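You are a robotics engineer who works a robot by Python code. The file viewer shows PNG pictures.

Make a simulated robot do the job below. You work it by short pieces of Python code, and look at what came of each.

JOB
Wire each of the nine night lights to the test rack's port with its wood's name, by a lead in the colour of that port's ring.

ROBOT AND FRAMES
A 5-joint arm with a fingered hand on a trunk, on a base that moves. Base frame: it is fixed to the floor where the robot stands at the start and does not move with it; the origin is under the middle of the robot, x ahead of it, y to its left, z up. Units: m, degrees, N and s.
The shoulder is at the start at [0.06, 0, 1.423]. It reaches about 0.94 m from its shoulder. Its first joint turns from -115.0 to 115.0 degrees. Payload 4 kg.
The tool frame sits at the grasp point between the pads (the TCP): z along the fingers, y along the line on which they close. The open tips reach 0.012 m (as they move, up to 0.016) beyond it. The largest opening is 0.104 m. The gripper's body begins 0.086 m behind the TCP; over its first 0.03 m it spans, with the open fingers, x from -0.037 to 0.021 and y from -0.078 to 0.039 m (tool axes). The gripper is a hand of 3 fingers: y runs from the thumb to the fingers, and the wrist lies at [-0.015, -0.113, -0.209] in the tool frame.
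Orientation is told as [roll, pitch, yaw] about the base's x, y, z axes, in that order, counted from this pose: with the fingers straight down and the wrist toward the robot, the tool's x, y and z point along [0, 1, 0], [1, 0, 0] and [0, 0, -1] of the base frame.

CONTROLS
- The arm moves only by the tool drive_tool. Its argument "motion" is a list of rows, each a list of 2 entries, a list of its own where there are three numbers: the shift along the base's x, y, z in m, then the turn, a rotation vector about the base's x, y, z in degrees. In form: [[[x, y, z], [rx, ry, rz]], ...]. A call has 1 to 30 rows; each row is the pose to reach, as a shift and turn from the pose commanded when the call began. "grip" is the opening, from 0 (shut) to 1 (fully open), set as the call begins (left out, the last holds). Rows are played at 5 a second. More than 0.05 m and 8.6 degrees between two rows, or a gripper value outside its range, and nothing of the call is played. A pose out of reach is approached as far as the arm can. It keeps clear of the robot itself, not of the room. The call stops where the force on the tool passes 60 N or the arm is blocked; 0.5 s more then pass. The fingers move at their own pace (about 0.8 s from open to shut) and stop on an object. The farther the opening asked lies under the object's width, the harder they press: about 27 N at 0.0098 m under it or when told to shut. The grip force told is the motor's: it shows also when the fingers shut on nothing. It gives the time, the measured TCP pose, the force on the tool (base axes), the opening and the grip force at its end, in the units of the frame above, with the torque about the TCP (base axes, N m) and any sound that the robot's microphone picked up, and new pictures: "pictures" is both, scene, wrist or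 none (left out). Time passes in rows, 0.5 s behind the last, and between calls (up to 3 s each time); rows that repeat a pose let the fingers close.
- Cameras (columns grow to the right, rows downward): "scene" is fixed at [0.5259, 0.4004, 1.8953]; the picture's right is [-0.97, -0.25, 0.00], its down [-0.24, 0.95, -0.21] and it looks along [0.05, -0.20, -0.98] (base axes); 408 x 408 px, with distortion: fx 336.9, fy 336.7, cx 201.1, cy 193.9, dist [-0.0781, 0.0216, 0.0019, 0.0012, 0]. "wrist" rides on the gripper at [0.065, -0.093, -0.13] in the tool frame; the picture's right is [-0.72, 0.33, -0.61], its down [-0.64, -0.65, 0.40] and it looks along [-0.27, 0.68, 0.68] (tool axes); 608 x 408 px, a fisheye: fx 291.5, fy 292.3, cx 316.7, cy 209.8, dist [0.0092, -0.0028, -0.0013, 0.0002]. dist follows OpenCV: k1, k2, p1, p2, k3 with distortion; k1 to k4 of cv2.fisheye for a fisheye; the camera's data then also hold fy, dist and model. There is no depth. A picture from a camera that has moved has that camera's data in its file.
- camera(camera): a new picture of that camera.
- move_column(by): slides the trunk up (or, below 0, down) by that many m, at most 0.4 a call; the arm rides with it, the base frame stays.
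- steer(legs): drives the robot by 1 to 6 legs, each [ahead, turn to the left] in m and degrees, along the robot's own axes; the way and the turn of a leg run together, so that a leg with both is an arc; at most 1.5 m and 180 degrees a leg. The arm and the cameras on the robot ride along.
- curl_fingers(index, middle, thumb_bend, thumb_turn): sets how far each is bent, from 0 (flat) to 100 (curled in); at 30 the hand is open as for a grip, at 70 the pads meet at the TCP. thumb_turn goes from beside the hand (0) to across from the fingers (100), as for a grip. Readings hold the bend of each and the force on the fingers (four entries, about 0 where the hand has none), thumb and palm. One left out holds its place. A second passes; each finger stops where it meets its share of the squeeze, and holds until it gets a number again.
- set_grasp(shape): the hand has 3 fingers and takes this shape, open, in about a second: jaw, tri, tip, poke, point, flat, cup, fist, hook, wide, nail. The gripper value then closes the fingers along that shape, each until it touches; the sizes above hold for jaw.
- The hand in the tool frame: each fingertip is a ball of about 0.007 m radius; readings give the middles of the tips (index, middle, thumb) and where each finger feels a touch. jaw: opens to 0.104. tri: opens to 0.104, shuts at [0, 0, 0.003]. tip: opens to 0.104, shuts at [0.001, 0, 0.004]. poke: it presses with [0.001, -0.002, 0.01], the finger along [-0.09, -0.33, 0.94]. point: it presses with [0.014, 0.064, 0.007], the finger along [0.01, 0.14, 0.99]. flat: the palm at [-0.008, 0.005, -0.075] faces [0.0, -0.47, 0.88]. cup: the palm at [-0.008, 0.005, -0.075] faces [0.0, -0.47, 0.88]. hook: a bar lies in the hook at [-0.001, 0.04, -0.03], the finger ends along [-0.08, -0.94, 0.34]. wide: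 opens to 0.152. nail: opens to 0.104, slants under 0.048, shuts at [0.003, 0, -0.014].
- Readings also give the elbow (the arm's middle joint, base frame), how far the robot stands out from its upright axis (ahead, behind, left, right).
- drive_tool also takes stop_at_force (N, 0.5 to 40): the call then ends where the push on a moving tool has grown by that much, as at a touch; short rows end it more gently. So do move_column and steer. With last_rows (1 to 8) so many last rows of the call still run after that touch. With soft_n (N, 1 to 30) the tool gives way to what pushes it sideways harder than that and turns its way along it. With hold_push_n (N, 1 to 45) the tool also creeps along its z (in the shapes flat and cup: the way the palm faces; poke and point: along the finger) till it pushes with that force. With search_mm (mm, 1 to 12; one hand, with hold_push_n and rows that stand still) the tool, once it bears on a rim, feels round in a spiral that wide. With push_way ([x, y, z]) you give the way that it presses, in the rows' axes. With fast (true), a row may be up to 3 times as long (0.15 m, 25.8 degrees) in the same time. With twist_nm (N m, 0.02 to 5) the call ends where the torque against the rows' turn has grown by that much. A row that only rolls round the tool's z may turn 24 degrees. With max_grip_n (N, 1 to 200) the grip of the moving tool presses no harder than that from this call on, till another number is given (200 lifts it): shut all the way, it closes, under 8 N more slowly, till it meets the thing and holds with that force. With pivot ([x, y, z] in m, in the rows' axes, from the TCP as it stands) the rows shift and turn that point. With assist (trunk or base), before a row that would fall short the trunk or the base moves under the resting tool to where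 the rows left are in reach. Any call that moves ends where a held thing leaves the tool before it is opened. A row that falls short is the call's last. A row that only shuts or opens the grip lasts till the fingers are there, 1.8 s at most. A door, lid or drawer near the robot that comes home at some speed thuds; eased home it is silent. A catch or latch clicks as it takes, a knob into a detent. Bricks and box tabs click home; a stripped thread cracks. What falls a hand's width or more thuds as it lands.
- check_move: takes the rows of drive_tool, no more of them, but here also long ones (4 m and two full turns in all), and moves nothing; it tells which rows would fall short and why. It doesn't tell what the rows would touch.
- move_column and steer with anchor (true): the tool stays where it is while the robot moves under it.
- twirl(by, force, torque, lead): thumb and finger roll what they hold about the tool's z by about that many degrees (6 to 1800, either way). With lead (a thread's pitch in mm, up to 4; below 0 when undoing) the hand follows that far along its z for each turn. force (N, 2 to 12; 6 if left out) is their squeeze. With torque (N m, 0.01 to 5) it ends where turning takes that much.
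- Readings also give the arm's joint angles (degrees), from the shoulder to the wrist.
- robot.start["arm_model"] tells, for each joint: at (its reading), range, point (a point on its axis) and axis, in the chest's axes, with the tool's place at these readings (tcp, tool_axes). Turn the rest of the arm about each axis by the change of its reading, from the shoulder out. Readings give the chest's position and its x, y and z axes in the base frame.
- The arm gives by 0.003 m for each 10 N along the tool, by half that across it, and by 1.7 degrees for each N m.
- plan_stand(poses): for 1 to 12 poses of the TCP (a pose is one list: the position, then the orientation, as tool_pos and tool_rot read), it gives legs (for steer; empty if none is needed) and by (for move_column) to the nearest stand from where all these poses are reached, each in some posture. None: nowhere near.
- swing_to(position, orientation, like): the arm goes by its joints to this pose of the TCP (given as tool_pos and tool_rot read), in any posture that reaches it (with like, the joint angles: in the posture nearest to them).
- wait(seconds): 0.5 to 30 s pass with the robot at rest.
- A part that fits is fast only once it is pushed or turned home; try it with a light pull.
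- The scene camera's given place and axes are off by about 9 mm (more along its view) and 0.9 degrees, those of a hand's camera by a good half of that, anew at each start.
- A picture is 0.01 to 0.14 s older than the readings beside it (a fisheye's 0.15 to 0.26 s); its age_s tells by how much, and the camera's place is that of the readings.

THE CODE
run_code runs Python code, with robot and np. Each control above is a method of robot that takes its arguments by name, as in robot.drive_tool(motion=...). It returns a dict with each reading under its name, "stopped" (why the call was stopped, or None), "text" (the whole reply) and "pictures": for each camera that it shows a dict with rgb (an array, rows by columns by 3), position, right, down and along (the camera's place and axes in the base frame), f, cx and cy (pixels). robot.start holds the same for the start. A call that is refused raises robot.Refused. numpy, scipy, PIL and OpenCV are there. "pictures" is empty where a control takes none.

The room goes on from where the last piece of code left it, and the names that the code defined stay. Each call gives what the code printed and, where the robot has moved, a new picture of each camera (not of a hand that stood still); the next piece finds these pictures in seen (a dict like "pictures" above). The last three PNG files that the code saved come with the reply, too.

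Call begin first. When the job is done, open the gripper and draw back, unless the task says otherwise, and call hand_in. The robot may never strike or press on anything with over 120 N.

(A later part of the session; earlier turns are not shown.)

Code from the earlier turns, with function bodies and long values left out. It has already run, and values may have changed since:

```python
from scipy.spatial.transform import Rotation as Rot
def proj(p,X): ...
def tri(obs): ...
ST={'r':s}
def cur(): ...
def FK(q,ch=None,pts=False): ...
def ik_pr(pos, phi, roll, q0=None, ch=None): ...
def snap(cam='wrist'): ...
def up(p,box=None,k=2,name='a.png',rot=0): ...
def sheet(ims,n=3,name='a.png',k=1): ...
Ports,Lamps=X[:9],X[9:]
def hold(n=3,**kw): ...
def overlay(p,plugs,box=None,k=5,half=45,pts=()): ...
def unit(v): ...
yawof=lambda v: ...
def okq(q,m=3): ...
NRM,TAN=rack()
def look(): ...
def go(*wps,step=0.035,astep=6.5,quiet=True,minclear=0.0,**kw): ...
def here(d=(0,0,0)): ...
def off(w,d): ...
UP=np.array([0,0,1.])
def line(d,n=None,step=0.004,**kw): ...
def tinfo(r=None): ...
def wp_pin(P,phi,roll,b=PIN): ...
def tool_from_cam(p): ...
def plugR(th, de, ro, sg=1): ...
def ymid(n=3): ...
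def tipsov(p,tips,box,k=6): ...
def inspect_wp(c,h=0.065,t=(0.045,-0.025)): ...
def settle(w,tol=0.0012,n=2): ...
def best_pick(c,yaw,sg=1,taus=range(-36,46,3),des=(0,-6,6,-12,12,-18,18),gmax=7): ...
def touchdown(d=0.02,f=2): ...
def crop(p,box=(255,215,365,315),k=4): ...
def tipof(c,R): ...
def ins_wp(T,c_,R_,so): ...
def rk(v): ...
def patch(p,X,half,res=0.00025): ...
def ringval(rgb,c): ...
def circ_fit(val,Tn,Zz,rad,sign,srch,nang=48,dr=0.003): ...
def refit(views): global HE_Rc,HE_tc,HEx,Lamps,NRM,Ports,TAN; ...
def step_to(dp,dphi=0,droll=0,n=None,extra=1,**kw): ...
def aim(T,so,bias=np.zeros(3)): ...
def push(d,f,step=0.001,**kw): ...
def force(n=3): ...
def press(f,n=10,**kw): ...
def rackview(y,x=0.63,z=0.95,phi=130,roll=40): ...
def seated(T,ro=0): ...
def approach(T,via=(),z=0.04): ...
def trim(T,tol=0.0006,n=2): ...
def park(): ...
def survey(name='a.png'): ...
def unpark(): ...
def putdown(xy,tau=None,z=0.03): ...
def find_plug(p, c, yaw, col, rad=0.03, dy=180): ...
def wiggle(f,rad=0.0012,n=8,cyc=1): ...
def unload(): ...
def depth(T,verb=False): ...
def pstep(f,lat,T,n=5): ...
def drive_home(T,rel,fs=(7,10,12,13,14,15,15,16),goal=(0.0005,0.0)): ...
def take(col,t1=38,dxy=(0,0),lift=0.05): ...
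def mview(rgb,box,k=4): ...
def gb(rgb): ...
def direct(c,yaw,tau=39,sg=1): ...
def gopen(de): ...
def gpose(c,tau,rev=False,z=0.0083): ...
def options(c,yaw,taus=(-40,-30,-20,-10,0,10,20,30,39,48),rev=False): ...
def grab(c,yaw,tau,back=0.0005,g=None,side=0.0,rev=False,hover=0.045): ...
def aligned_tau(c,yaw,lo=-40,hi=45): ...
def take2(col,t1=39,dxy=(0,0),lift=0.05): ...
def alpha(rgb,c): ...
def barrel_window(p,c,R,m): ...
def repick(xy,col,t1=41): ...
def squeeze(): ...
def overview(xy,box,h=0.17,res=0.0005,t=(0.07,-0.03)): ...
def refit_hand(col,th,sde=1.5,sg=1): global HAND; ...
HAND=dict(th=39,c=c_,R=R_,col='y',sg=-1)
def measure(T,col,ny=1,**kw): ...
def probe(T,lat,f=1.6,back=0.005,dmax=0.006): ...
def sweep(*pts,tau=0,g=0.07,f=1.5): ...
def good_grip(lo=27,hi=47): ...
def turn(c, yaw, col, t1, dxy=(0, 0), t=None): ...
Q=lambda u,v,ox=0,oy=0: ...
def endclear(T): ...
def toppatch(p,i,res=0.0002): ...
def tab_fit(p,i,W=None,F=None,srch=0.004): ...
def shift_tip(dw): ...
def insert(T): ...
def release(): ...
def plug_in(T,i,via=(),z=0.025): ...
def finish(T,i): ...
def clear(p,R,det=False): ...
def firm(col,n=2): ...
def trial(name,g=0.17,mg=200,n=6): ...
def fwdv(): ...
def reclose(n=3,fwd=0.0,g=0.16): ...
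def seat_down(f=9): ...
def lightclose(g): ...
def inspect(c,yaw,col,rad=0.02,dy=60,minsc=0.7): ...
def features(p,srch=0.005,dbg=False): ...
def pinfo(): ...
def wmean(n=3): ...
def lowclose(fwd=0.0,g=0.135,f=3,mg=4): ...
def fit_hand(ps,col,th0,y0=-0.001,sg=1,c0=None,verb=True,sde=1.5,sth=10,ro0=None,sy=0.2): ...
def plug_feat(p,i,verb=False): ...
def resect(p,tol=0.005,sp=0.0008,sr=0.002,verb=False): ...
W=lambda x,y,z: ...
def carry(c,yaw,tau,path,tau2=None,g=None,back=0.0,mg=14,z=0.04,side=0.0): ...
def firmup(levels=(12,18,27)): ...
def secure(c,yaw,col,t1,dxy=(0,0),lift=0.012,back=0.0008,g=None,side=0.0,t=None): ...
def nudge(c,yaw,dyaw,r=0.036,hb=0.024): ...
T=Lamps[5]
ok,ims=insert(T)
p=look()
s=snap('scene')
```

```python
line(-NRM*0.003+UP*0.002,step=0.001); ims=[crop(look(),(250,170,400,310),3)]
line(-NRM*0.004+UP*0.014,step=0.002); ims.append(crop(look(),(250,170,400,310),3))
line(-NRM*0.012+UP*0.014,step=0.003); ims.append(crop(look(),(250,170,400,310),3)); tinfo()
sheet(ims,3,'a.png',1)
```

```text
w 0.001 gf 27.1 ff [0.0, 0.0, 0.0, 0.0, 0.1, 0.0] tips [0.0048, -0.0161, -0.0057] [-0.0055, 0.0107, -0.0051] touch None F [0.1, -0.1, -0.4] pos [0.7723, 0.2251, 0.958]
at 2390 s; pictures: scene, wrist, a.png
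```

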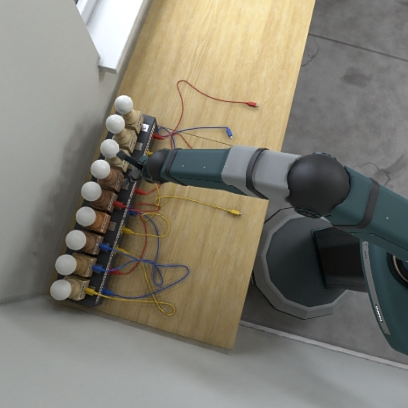

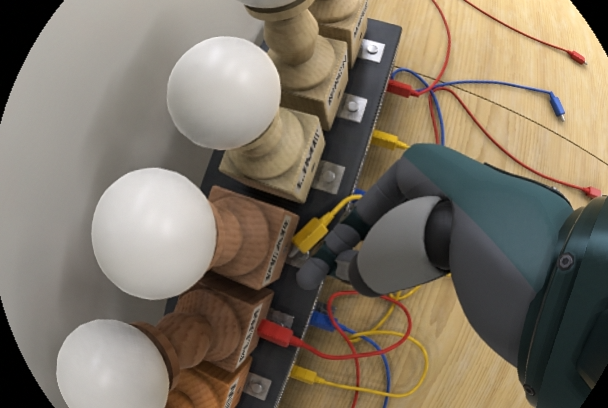

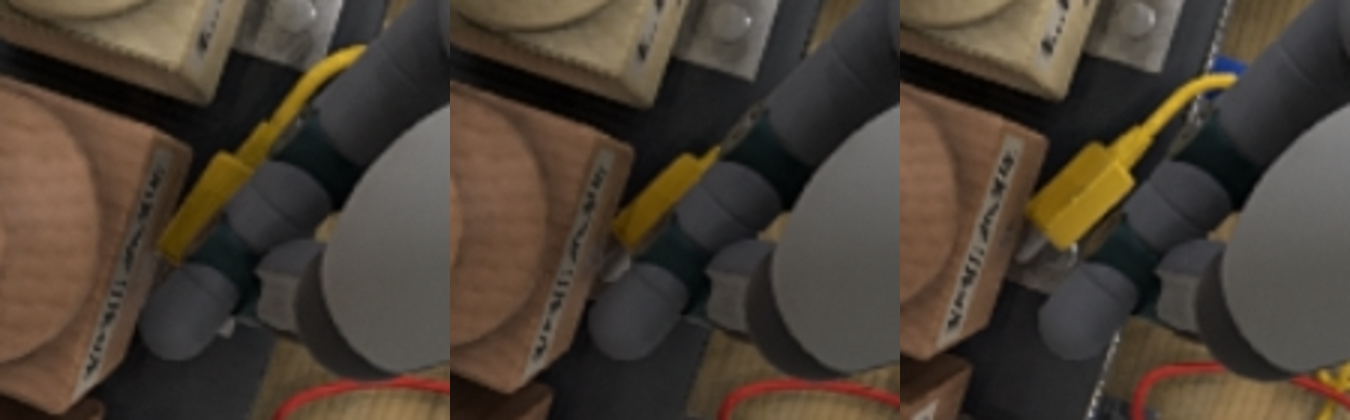

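```python
line(UP*0.015-NRM*0.01,step=0.004); hold(8,grip=0.2,max_grip_n=200); tinfo(); p1=resect(look())[0]
go((np.array([0.72,0.18,0.99]),150,70),(np.array([0.73,0.14,0.975]),135,45)); p2=resect(look())[0]
X=Lamps[5]-NRM*0.012-UP*0.008-TAN*0.015
def around(p,X,h=60,k=5):
    u,v=proj(p,X).astype(int); return crop(p,(max(0,u-h),max(0,v-h),u+h,v+h),k)
sheet([around(p1,X),around(p2,X)],2,'a.png',1); up(p2,None,1.5,'b.png')
```

```text
w 0.0225 gf 0.1 ff [0.0, 0.0, 0.0, 0.0, 0.0, 0.0] tips [0.0003, 0.0172, 0.0037] [-0.0003, -0.018, 0.0028] touch None F [-0.8, -0.8, -0.5] pos [0.7621, 0.2245, 0.9732]
at 2397 s; pictures: scene, wrist, a.png, b.png
```

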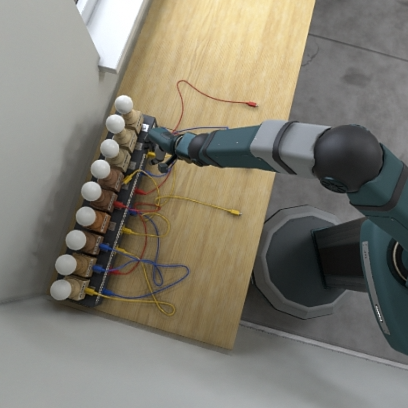

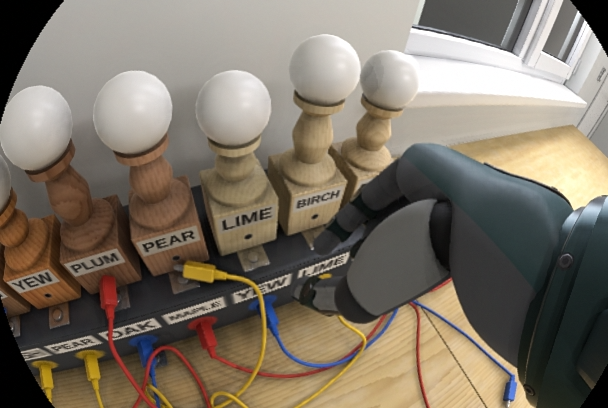

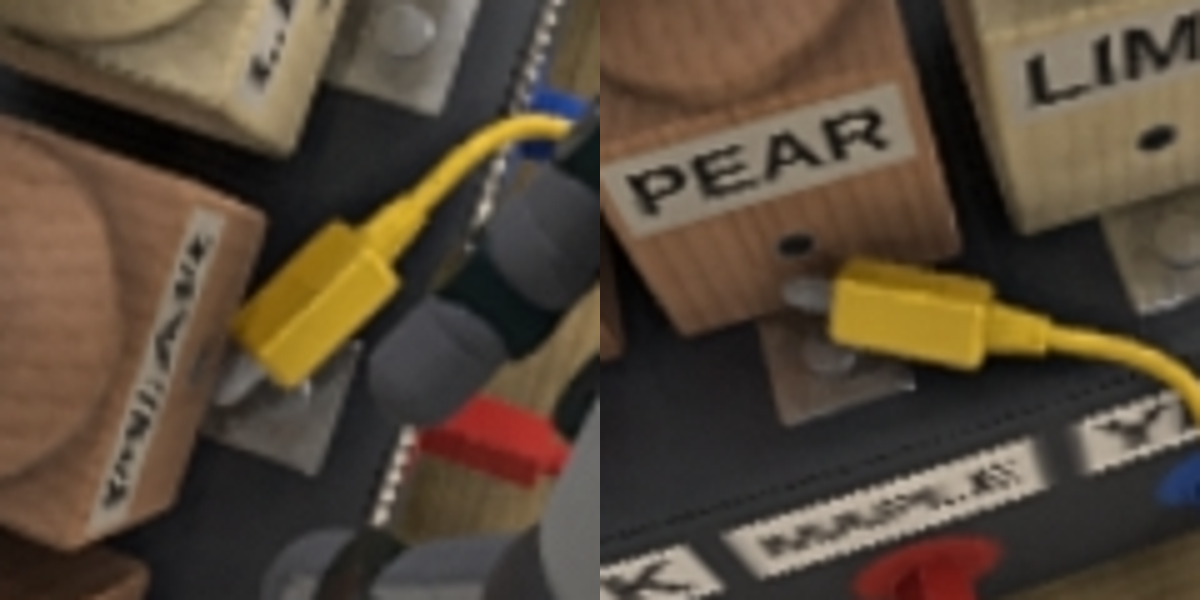

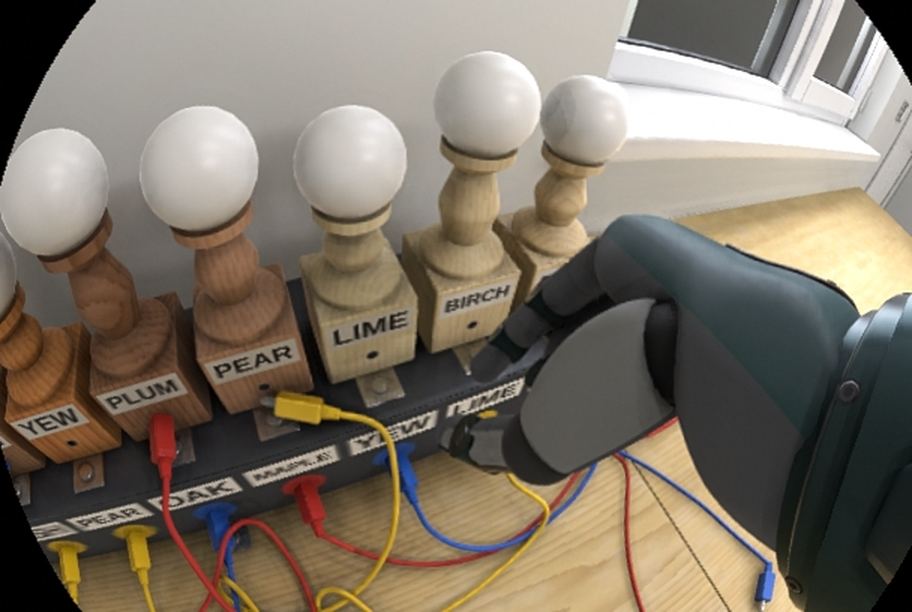

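```python
def px(p,X,xy,h=60,k=5):
    u,v=proj(p,X).astype(int); return np.array([u-h+(xy[0]+0.5)/k-0.5,v-h+(xy[1]+0.5)/k-0.5])
def T3(a,b):
    r=tri([(p1,px(p1,X,a)),(p2,px(p2,X,b))]); return r[0] if isinstance(r,tuple) else r
tipw=T3((218,402),(185,292)); relw=T3((418,203),(448,338)); cabw=T3((520,127),(560,362))
print(rk(tipw-Lamps[5])*1e3,rk(relw-Lamps[5])*1e3,rk(cabw-Lamps[5])*1e3,np.linalg.norm(tipw-relw))
dpl=unit(tipw-relw); cpl=tipw-dpl*(0.0095+0.01225); print('centre',rk(cpl-Lamps[5])*1e3,cpl,'yaw',yawof(dpl),'pitch',np.degrees(np.arcsin(dpl[2])))
res=[]
for phi in range(115,185,5):
    for roll in range(30,125,5):
        for bk in (0.0,0.005):
            try: w=wp_pin(cpl-dpl*bk,phi,roll); q,e=ik_pr(*w)
            except Exception: continue
            if e>1e-4 or not okq(q,2): continue
            p_,R_=FK(q); d=clear(p_,R_,True); m=min(d['lamps'][0],d['bulbs'][0],d['plugs'][0]); ask=np.degrees(np.arcsin(R_[:,1]@dpl))
            if m>-0.003 and d['rack'][0]>-0.002: res.append((round(abs(ask)),phi,roll,bk,round(ask),round(np.degrees(np.arcsin(R_[2,1]))),d['lamps'],d['rack'],d['bulbs']))
for r in sorted(res)[:25]: print(r)
```

```text
[-3.5269  4.5212 -7.1024] [-23.5544 -36.4439 -12.1809] [-35.8266 -52.5875  -8.516 ] 0.045880611234324783
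centre [-13.021  -14.8986  -9.5099] [0.7891 0.2109 0.9144] yaw 62.38929252157487 pitch 6.354999656269389
(14, 115, 45, 0.005, -14, 15, (-0.0022, 0), (0.0087, 5), (0.0428, 2))
(17, 115, 50, 0.005, -17, 12, (-0.0013, 0), (0.0089, 5), (0.0471, 2))
(18, 120, 50, 0.005, -18, 8, (-0.0023, 0), (0.0106, 5), (0.0419, 2))
(20, 115, 55, 0.0, -20, 9, (-0.0027, 0), (0.0088, 5), (0.0494, 2))
(21, 115, 55, 0.005, -21, 9, (-0.0004, 0), (0.0092, 5), (0.0519, 2))
(21, 120, 55, 0.005, -21, 5, (-0.0013, 0), (0.01, 0), (0.0469, 2))
(21, 125, 55, 0.005, -21, 2, (-0.0021, 0), (0.009, 0), (0.0422, 2))
(22, 130, 55, 0.005, -22, -2, (-0.0029, 0), (0.008, 0), (0.0378, 2))
(23, 115, 60, 0.0, -23, 6, (-0.0018, 0), (0.0092, 5), (0.0544, 2))
(24, 115, 60, 0.005, -24, 6, (0.0006, 0), (0.0093, 0), (0.057, 2))
(24, 120, 60, 0.0, -24, 3, (-0.0026, 0), (0.009, 0), (0.0496, 2))
(24, 120, 60, 0.005, -24, 3, (-0.0002, 0), (0.0084, 0), (0.0522, 2))
(24, 125, 60, 0.005, -24, -1, (-0.0009, 0), (0.0075, 0), (0.0477, 2))
(25, 130, 60, 0.005, -25, -5, (-0.0016, 0), (0.0066, 0), (0.0435, 2))
(26, 115, 65, 0.0, -26, 3, (-0.0008, 0), (0.0081, 0), (0.0597, 2))
(26, 135, 60, 0.005, -26, -8, (-0.0021, 0), (0.0056, 0), (0.0396, 2))
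(26, 140, 60, 0.005, -26, -12, (-0.0028, 1), (0.0045, 0), (0.0363, 2))
(27, 115, 65, 0.005, -27, 3, (0.0015, 0), (0.0075, 0), (0.0625, 2))
(27, 120, 65, 0.0, -27, -1, (-0.0015, 0), (0.0073, 0), (0.0551, 2))
(27, 120, 65, 0.005, -27, -1, (0.0009, 0), (0.0068, 0), (0.0579, 2))
(27, 125, 65, 0.0, -27, -4, (-0.002, 0), (0.0065, 0), (0.0507, 2))
(28, 125, 65, 0.005, -28, -4, (0.0003, 0), (0.006, 0), (0.0535, 2))
(28, 130, 65, 0.0, -28, -7, (-0.0025, 0), (0.0056, 0), (0.0465, 2))
(28, 130, 65, 0.005, -28, -7, (-0.0002, 0), (0.0051, 0), (0.0493, 2))
(29, 115, 70, 0.0, -29, 0, (0.0001, 0), (0.0063, 0), (0.0653, 2))
at 2397 s; pictures: none, as the robot has not moved
```

```python
Pg=cpl-dpl*0.005; Pg[2]=0.9145; wg=wp_pin(Pg,118,66); pg,Rg=FK(ik_pr(*wg)[0]); print(clear(pg,Rg,True))
for nm,b in (('index',[0.0005,0.0165,0.004]),('thumb',[0,-0.0165,0.003])): print(nm,(rk(pg+Rg@np.array(b)-Lamps[5])*1e3).round(1))
go(off(wg,UP*0.05-NRM*0.03),off(wg,UP*0.03-NRM*0.004),grip=0.18,step=0.015); go(off(wg,UP*0.018),step=0.004,minclear=-0.001)
pr=resect(look())[0]; pt,Rt=tool_from_cam(pr); print('err',(rk(pt-(pg+UP*0.018))*1e3).round(1))
Rpl=np.array([dpl,unit(np.cross(UP,dpl)),np.cross(dpl,unit(np.cross(UP,dpl)))]).T
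up(overlay(pr,[(cpl,Rpl@Rot.from_euler('x',45,degrees=True).as_matrix())],(235,195,395,335),5),None,1,'a.png')
```

```text
{'table': (0.0929, 0), 'rack': (0.0074, 0), 'lamps': (0.0013, 0), 'bulbs': (0.0604, 2), 'wall': (0.3561, 13), 'plugs': (0.0577, 5)}
index [ -4.9 -32.2  -9.2]
thumb [-25.3  -6.3  -9.2]
err [ 0.1 -0.4  1.2]
at 2401 s; pictures: scene, wrist, a.png
```

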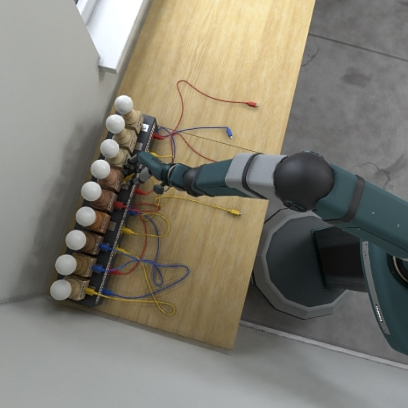

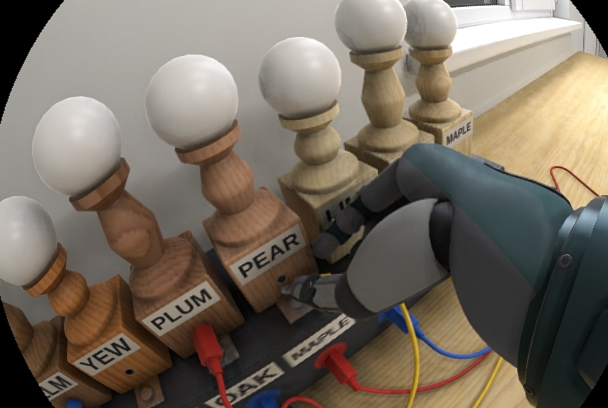

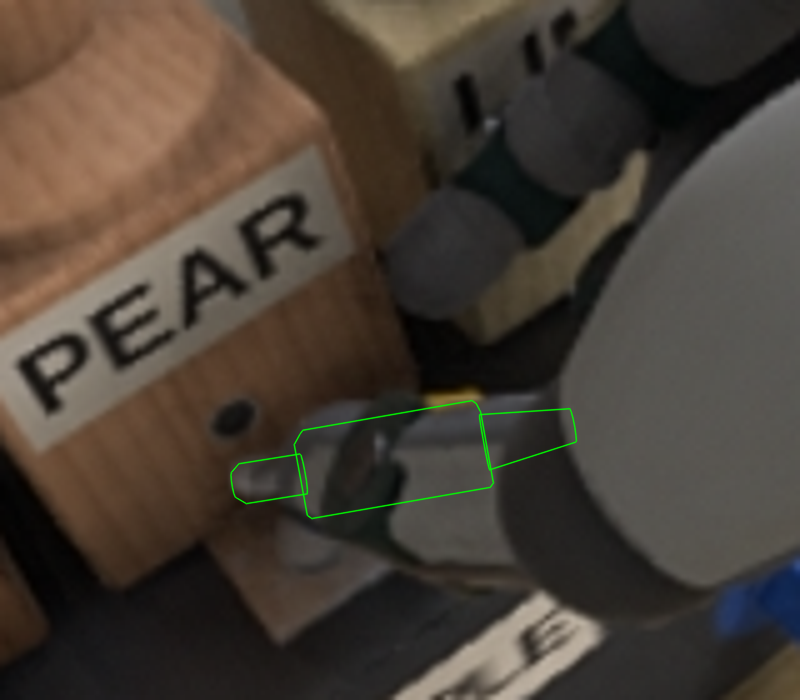

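```python
r=line(-UP*0.019,step=0.0015,stop_at_force=1.8); print(r['stopped']); tinfo(); pr=resect(look())[0]; pt,Rt=tool_from_cam(pr); print('err',(rk(pt-pg)*1e3).round(1))
up(overlay(pr,[(cpl,Rpl@Rot.from_euler('x',45,degrees=True).as_matrix())],(235,195,395,335),5),None,1,'a.png')
```

```text
stopped in row 4: the force on the tool changed by as much as was asked; the commanded pose now lies on the row's line, as far along as the tool got
  w 0.018 gf 0.0 ff [2.6, 0.0, 0.1, 0.1, 0.0, 0.0] tips [0.0007, 0.0162, 0.0045] [-0.0003, -0.0172, 0.0035] touch [[0.0013, 0.0244, 0.0054], None, None] F [-1.9, 1.4, -0.9] pos [0.7844, 0.2041, 0.9314]
err [-0.6  0.1 14.5]
at 2403 s; pictures: scene, wrist, a.png
```

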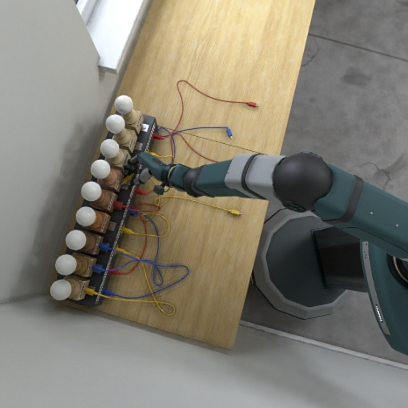

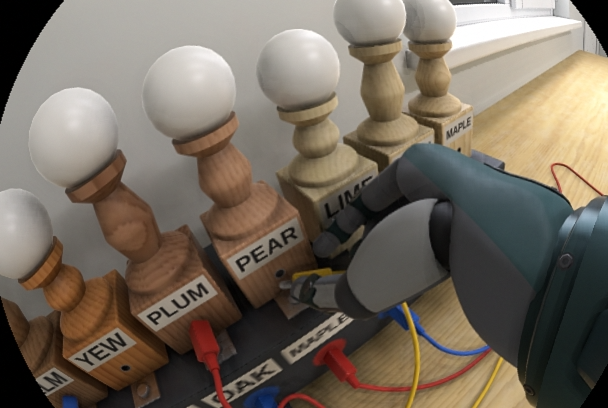

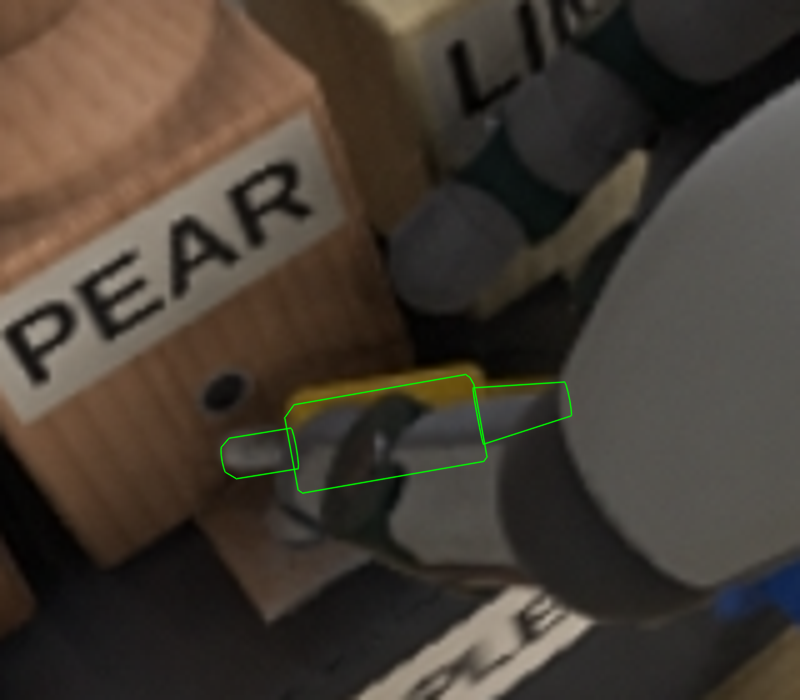

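```python
step_to(-NRM*0.0017+TAN*0.0012); tinfo(); r=line(-UP*0.015,step=0.0015,stop_at_force=1.8); print(r['stopped']); tinfo(); pr=resect(look())[0]; pt,Rt=tool_from_cam(pr); print('err',(rk(pt-pg)*1e3).round(1))
up(overlay(pr,[(cpl,Rpl@Rot.from_euler('x',45,degrees=True).as_matrix())],(235,195,395,335),5),None,1,'a.png')
```

```text
w 0.0172 gf 0.0 ff [1.8, 0.1, 0.0, 0.0, 0.1, 0.0] tips [0.0002, 0.0182, 0.0044] [-0.0003, -0.0172, 0.0035] touch [[0.0008, 0.025, 0.0062], None, None] F [-0.9, 2.0, 0.0] pos [0.7811, 0.2053, 0.9317]
None
  w 0.0168 gf 0.1 ff [0.1, 0.0, 0.0, 0.0, 0.1, 0.1] tips [-0.0004, 0.0163, 0.0047] [-0.0003, -0.0172, 0.0035] touch None F [-0.1, 0.2, -0.1] pos [0.7814, 0.205, 0.9166]
err [-1.5  1.6  0.6]
at 2407 s; pictures: scene, wrist, a.png
```

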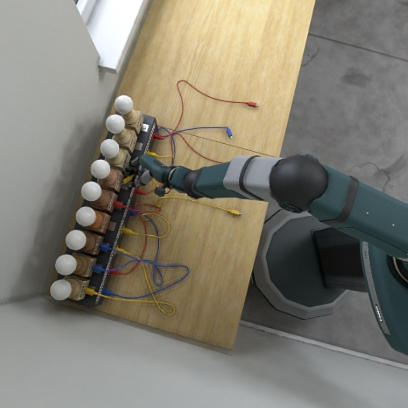

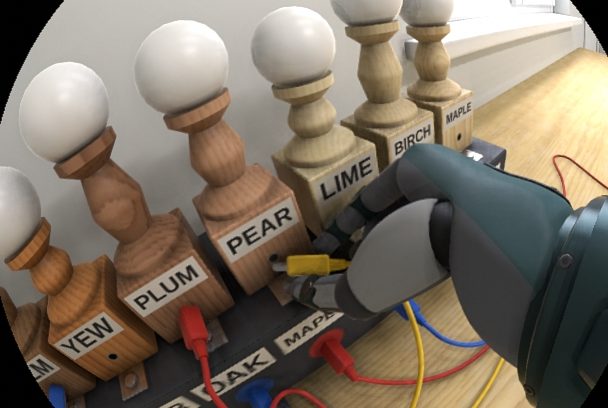

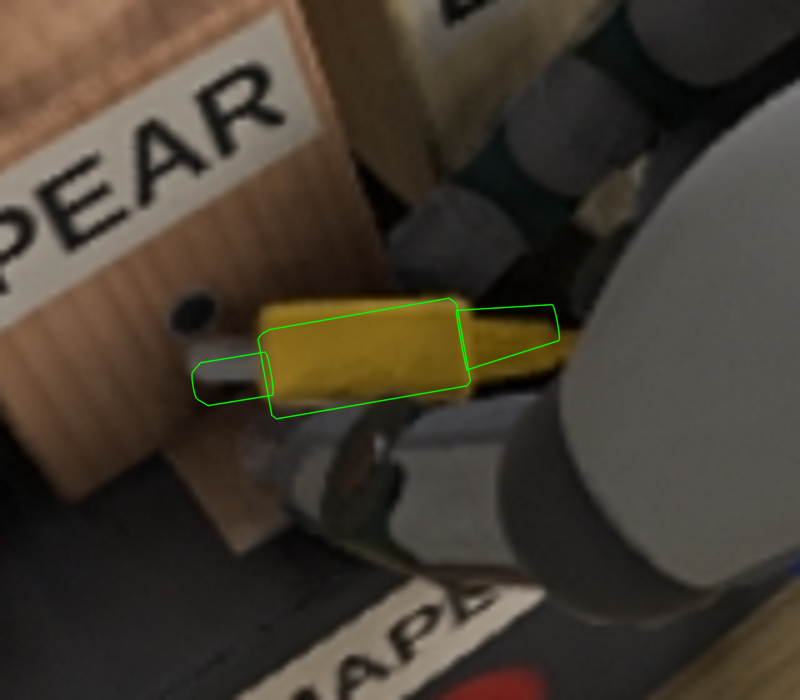

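```python
hold(8,grip=0.0,max_grip_n=5); tinfo(); ims=[crop(look())]
line(-NRM*0.005,step=0.0015); hold(3,grip=0.0,max_grip_n=10); tinfo(); ims.append(crop(look()))
line(UP*0.005-NRM*0.002,step=0.0015); tinfo(); ims.append(refit_hand('y',30,sde=4)); sheet(ims,3,'a.png',1)
```

```text
w 0.0066 gf 4.5 ff [4.2, 0.0, 0.0, 0.0, 6.6, 0.0] tips [0.0, 0.012, 0.0041] [0.0003, -0.0109, 0.0027] touch [[-0.0006, 0.0062, 0.0034], None, [-0.0001, -0.0079, 0.0054]] F [-2.7, -0.8, 1.7] pos [0.7812, 0.2065, 0.9167]
  w 0.0092 gf 5.0 ff [4.2, 0.0, 0.0, 0.0, 4.2, 0.0] tips [0.0011, 0.0124, 0.0039] [0.0008, -0.0105, 0.0036] touch [[-0.0005, 0.0073, 0.0038], None, [0.0015, -0.0043, 0.0024]] F [-0.8, -0.3, -0.1] pos [0.7771, 0.2057, 0.9165]
  w 0.0092 gf 5.0 ff [4.3, 0.0, 0.0, 0.1, 4.1, 0.0] tips [0.0011, 0.0124, 0.0039] [0.0008, -0.0105, 0.0036] touch [[0.0001, 0.0063, 0.0034], None, [0.0019, -0.0051, 0.0037]] F [-0.2, 0.6, 0.5] pos [0.7747, 0.2066, 0.9213]
in hand th,de,ro [41.5 -6.8 -1.2] tip [18.3 -1.6 19.2] pinch fwd/up [-2.3  0.3] rms 0.11
at 2415 s; pictures: scene, wrist, a.png
```

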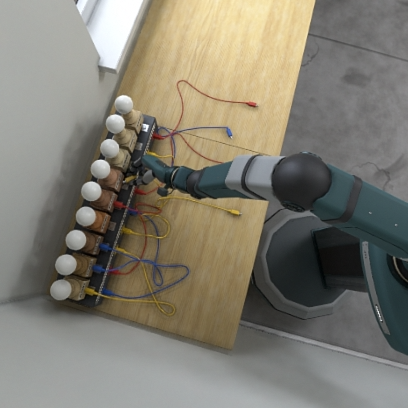

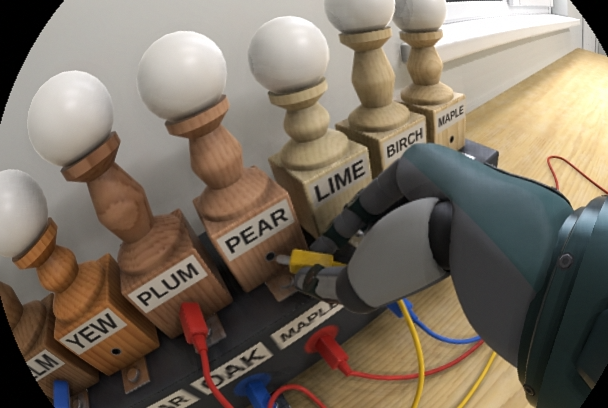

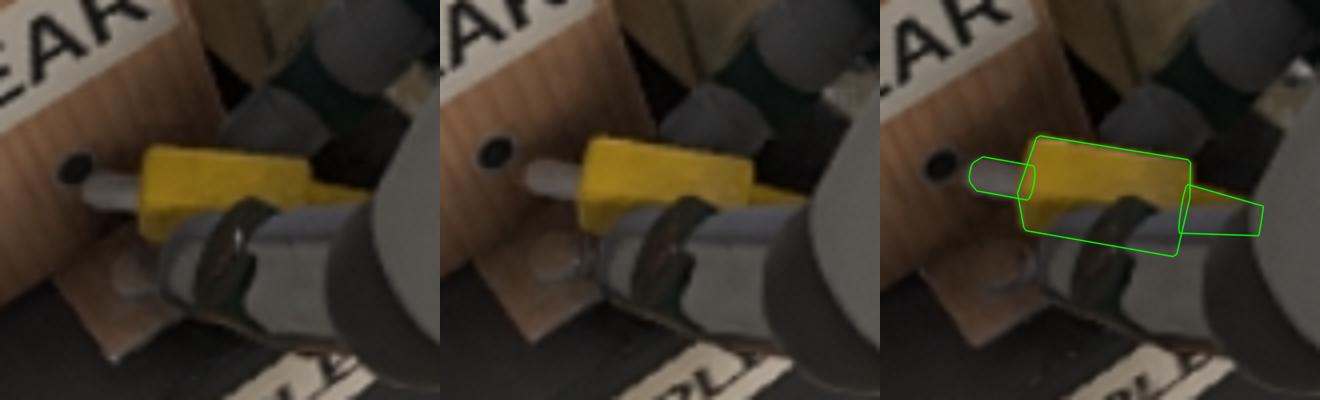

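```python
line(UP*0.004-NRM*0.006,step=0.002); firmup(); ims=[refit_hand('y',38,sde=3)]; tinfo(); endclear(Lamps[5])
sheet(ims,3,'a.png',1)
```

```text
sq 12 5.5 w 0.0083 sep 22.3 dx 0.9
  sq 18 8.3 w 0.0059 sep 21.3 dx 0.6
  sq 27 11.6 w 0.0076 sep 21.5 dx 1.2
in hand th,de,ro [37.9 -9.7 -1.3] tip [19.  -2.7 18.2] pinch fwd/up [-2.4  0. ] rms 0.149 barrel
  w 0.0076 gf 11.7 ff [11.7, 0.0, 0.1, 0.0, 11.7, 0.0] tips [0.0014, 0.0111, 0.0043] [0.0002, -0.0104, 0.0029] touch [[-0.0002, 0.007, 0.0035], None, [0.001, -0.0049, 0.0031]] F [-0.1, 0.0, -0.4] pos [0.7676, 0.2067, 0.9254]
[ 29.  69.  64.  24. 118.] {'table': (0.0878, 0), 'rack': (0.0023, 0), 'lamps': (0.0129, 5), 'bulbs': (0.0491, 13), 'wall': (0.3655, 12), 'plugs': (0.0467, 5)}
at 2420 s; pictures: scene, wrist, a.png
```

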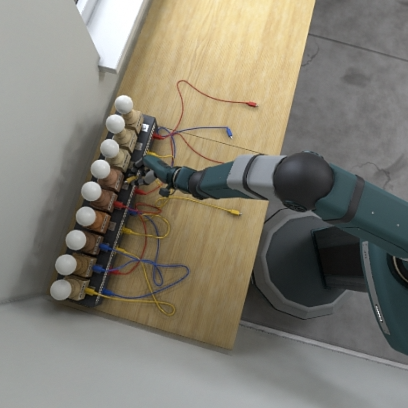

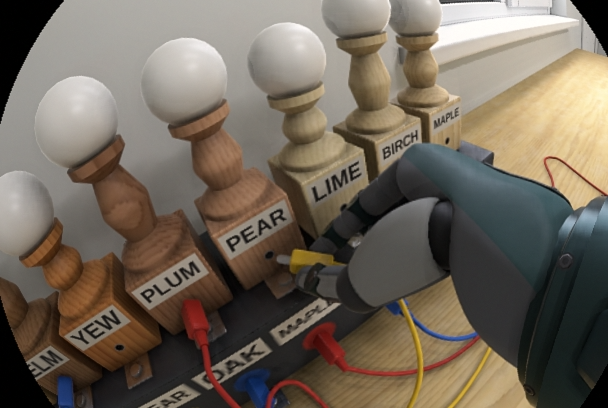

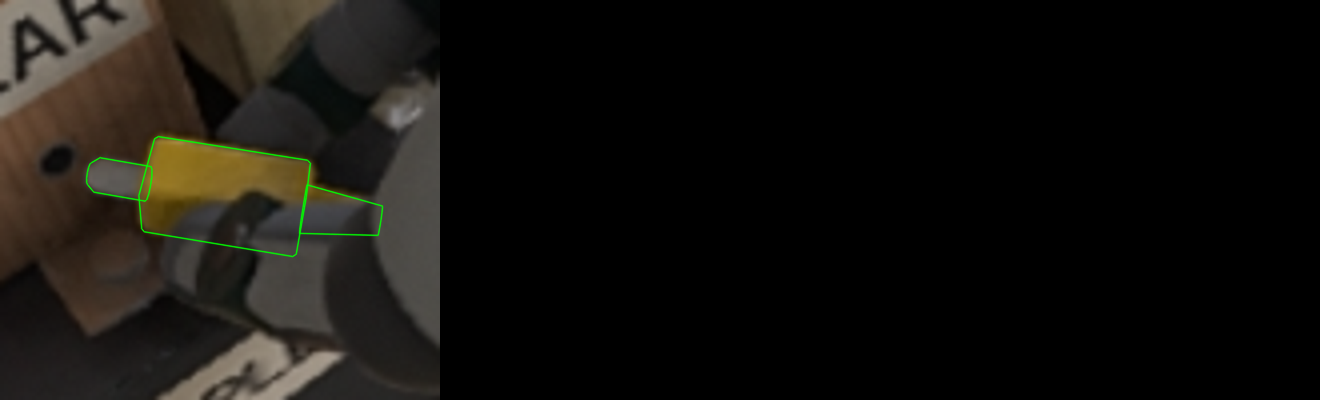

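```python
T=Lamps[5]; w=ins_wp(T,HAND['c'],HAND['R'],0.03)
go(here(-NRM*0.015+UP*0.01),off(w,UP*0.008),w,step=0.01,astep=4); hold(3); tinfo(); ims=[refit_hand('y',36,sde=3)]; endclear(T)
sheet(ims,3,'a.png',1); up(look(),None,1.5,'b.png')
```

```text
w 0.0076 gf 12.1 ff [11.8, 0.0, 0.0, 0.1, 11.6, 0.0] tips [0.0014, 0.0111, 0.0043] [0.0002, -0.0104, 0.0029] touch [[-0.0001, 0.0074, 0.0038], None, [0.001, -0.0054, 0.0023]] F [0.2, 1.1, -0.4] pos [0.7472, 0.2258, 0.9286]
in hand th,de,ro [45.8 -4.9 -1.6] tip [16.9 -1.  20.3] pinch fwd/up [-2.   0.3] rms 0.093 
[ 29.  67.  73.   9. 121.] {'table': (0.0855, 0), 'rack': (0.0, 0), 'lamps': (0.0164, 5), 'bulbs': (0.0621, 6), 'wall': (0.362, 12), 'plugs': (0.0458, 5)}
at 2427 s; pictures: scene, wrist, a.png, b.png
```

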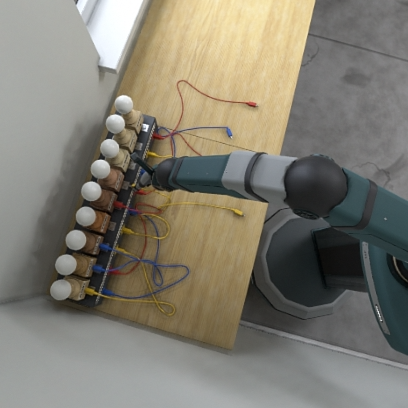

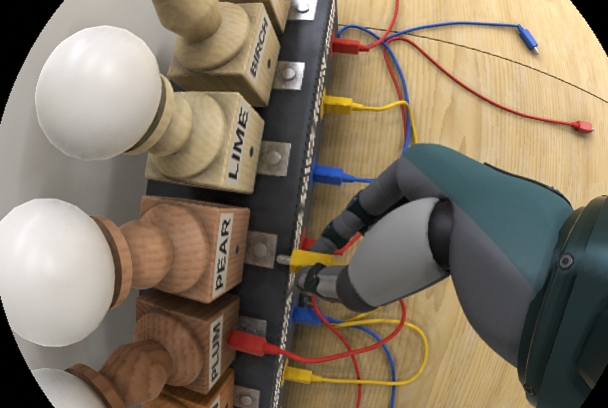

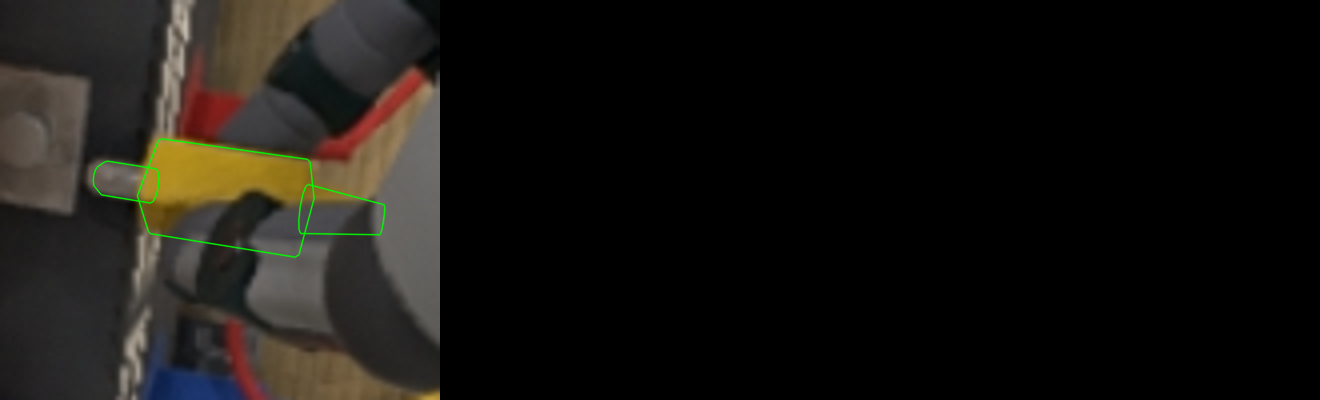

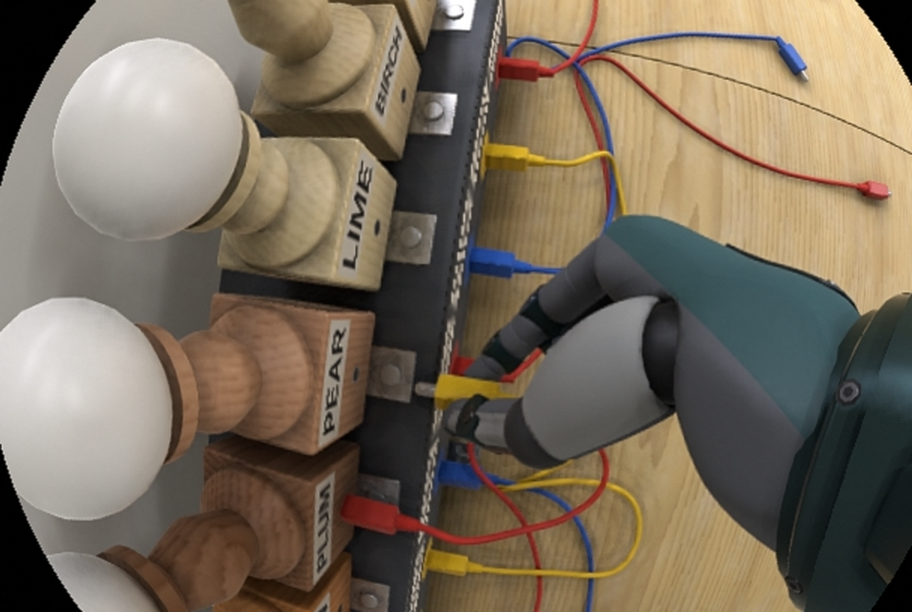

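```python
go(here(NRM*0.012-UP*0.003),step=0.005); ims=[]
for i in range(2):
    hold(3,grip=0.0,max_grip_n=9); hold(3,grip=0.0,max_grip_n=200); ims.append(refit_hand('y',45,sde=3)); tinfo()
sheet(ims,3,'a.png',1)
```

```text
in hand th,de,ro [45.8 -4.2 -1.5] tip [16.9 -0.5 21.5] pinch fwd/up [-2.9 -0.4] rms 0.085 
  w 0.0035 gf 11.9 ff [12.1, 0.0, 0.1, 0.0, 11.9, 0.1] tips [0.0006, 0.0112, 0.0046] [0.0001, -0.0099, 0.0024] touch [[0.0008, 0.0066, 0.0036], None, [0.0011, -0.005, 0.0031]] F [0.1, -1.2, 0.0] pos [0.7585, 0.2271, 0.9245]
in hand th,de,ro [42.9 -1.1 -1. ] tip [18.1  0.6 20.3] pinch fwd/up [-2.9 -0. ] rms 0.069 
  w 0.0031 gf 12.8 ff [12.3, 0.0, 0.0, 0.0, 12.2, 0.0] tips [0.0002, 0.0115, 0.0049] [0.0008, -0.0112, 0.0037] touch [[-0.0001, 0.0072, 0.0042], None, [0.0012, -0.0047, 0.0045]] F [0.3, -0.5, -0.5] pos [0.7585, 0.2271, 0.9245]
at 2434 s; pictures: scene, wrist, a.png
```

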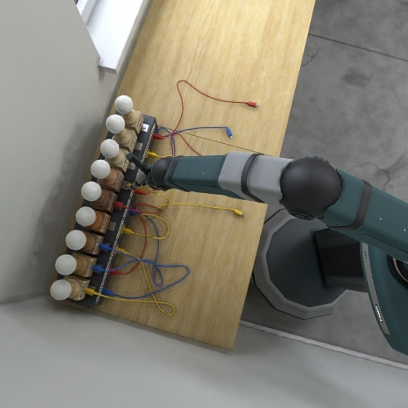

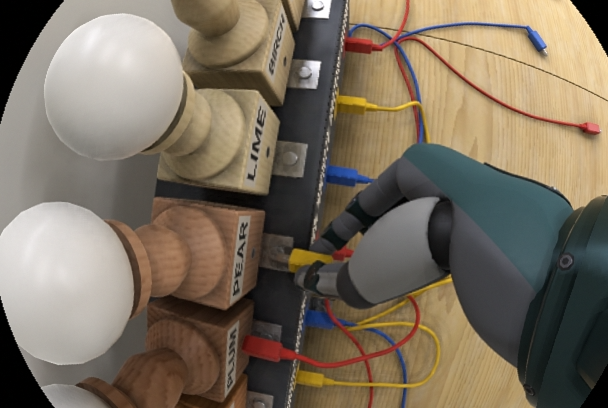

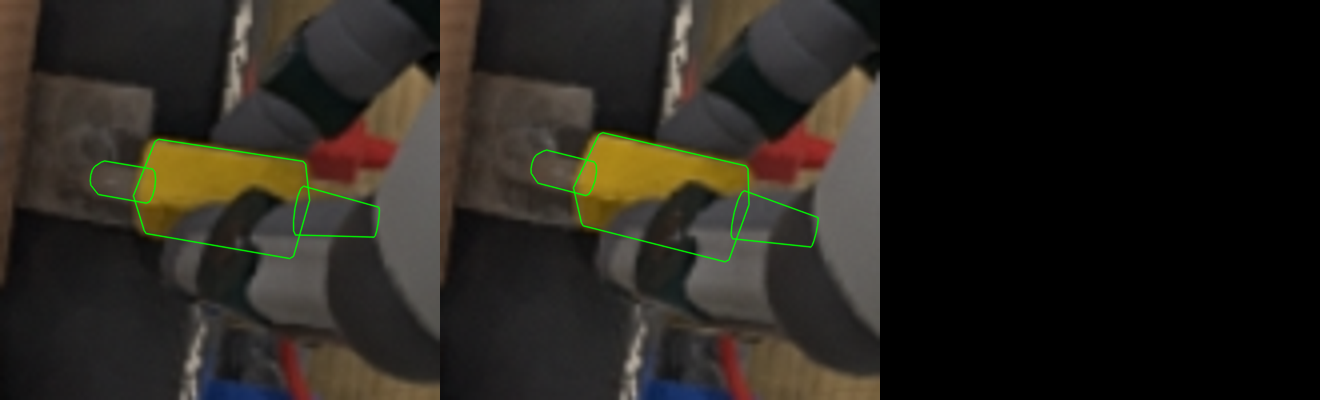

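```python
def thumbx(n=2):
    return np.mean([hold(1)['fingertips'][2][0] for i in range(n)])
def probe2(T,lat,f=1.5,back=0.0035,dmax=0.003):
    rel,_=depth(T)
    if rel[0]>-back+0.0007: step_to(NRM*(-back-rel[0]))
    for i in range(3):
        rel,_=depth(T); e=np.array(lat)-rel[1:]
        if np.linalg.norm(e)<0.0005 and abs(rel[0]+back)<0.001: break
        step_to((TAN*e[0]+UP*e[1])*0.8+NRM*(-back-rel[0])*0.8)
    x0=ST['r']['fingertips'][2][0]; pre=rel.copy()
    r=line(NRM*(dmax-rel[0]),step=0.0003,stop_at_force=f); rel,im=depth(T); ft=ST['r']['fingertips']
    print('probe',(np.array(lat)*1e3).round(1),'pre',(pre*1e3).round(1),'->',(rel*1e3).round(1),'stop' if r['stopped'] else 'full','F',rk(np.array(r['ft_force'])).round(1),'tips',ft[0][0],ft[2][0]); return rel,im,ft[2][0]-x0
HAND['tool']=tool_from_cam(resect(look())[0]); aim(T,0.008); i1=measure(T,'y',ny=3); aim(T,0.005); i2=measure(T,'y',ny=2)
rel,im,dx=probe2(T,(0,0.0003)); sheet([i1,i2,im],3,'a.png',1); up(look(),(255,225,325,289),10,'b.png')
```

```text
th,de [43.8 -2.2] tip rel [-8.4  0.4  0.1] dir [1.5 0. ] feat 9 shift 1.6
th,de [44.1 -2. ] tip rel [-5.1  0.5  0.3] dir [ 0.  -0.1] feat 9 shift 1.1
probe [0.  0.3] pre [-2.8 -0.4  0.3] -> [ 1.1 -0.3 -0.7] stop F [-1.  -0.3 -1.5] tips 0.0012 0.0017
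at 2447 s; pictures: scene, wrist, a.png, b.png
```

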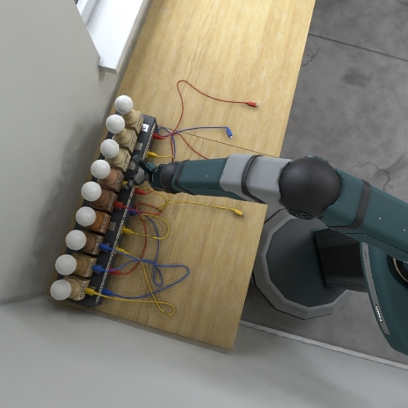

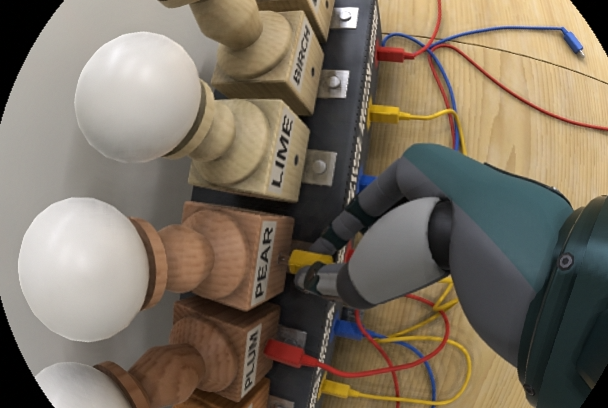

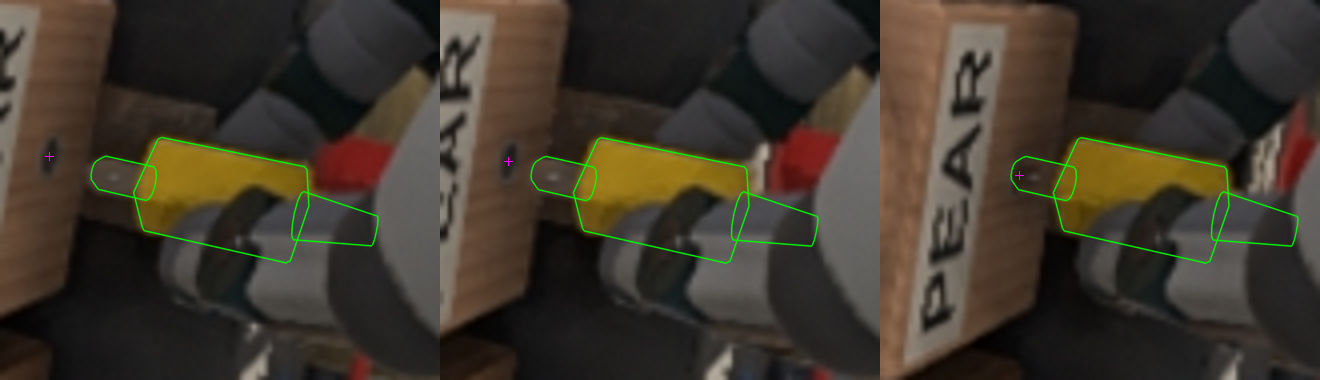

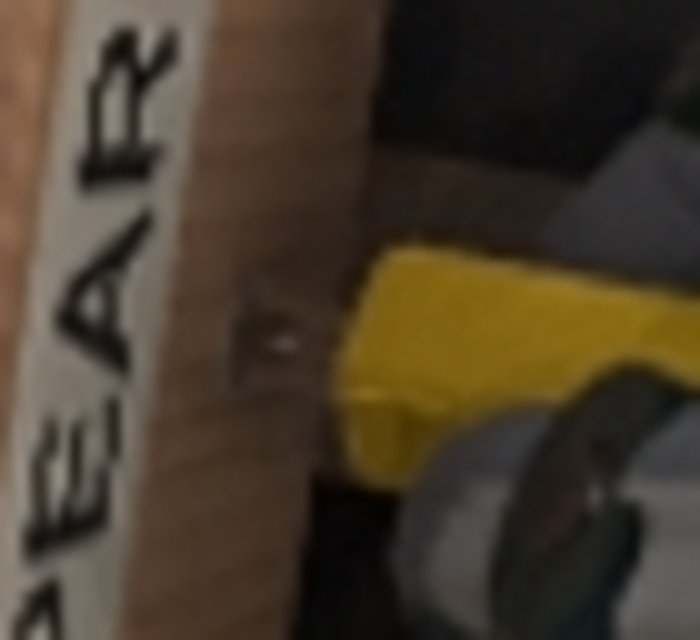

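```python
def drive2(T,rel,fs,goal=(0.0006,0.0),x0=None):
    x0=ST['r']['fingertips'][2][0] if x0 is None else x0; ims=[]
    for f in fs:
        lat=np.clip(np.array(goal)-rel[1:],-0.0015,0.0015)*0.8+np.array([0.0003*(4<f<=12),0])
        rel,im,sn,ft=pstep(f,lat,T,n=4 if f<5 else 5); ims.append(im)
        if sn: rel,im,_,ft=pstep(13,np.zeros(2),T,6); return 'snap',rel,ims+[im]
        if abs(ft[2][0]-x0)>0.0032: print('THUMB GIVES'); line(-NRM*0.002); return 'thumb',rel,ims
        if f>=3 and rel[0]<0.0014: print('not in'); line(-NRM*0.003); return 'out',rel,ims
    return 'more',rel,ims
st,rel,ims=drive2(T,rel,(2,3,4,6),goal=(0.0006,-0.0003)); print(st,ST['r']['grip_force']); sheet(ims,3,'a.png',1)
```

```text
p 2 rel [1.3 0.3 0.1] F [-1.1 -0.4 -1.1] tx 0.0013 0.0  
 p 3 rel [ 2.   0.2 -0. ] F [-0.6 -0.5  0.5] tx 0.0052 0.0005  
 p 4 rel [4.2 1.3 1. ] F [-2.9  0.5  1.7] tx 0.0015 0.0018  
 p 6 rel [ 5.8  1.1 -0.3] F [-4.2  1.1  2.7] tx 0.0015 -0.0001  
more 27.3
at 2455 s; pictures: scene, wrist, a.png
```

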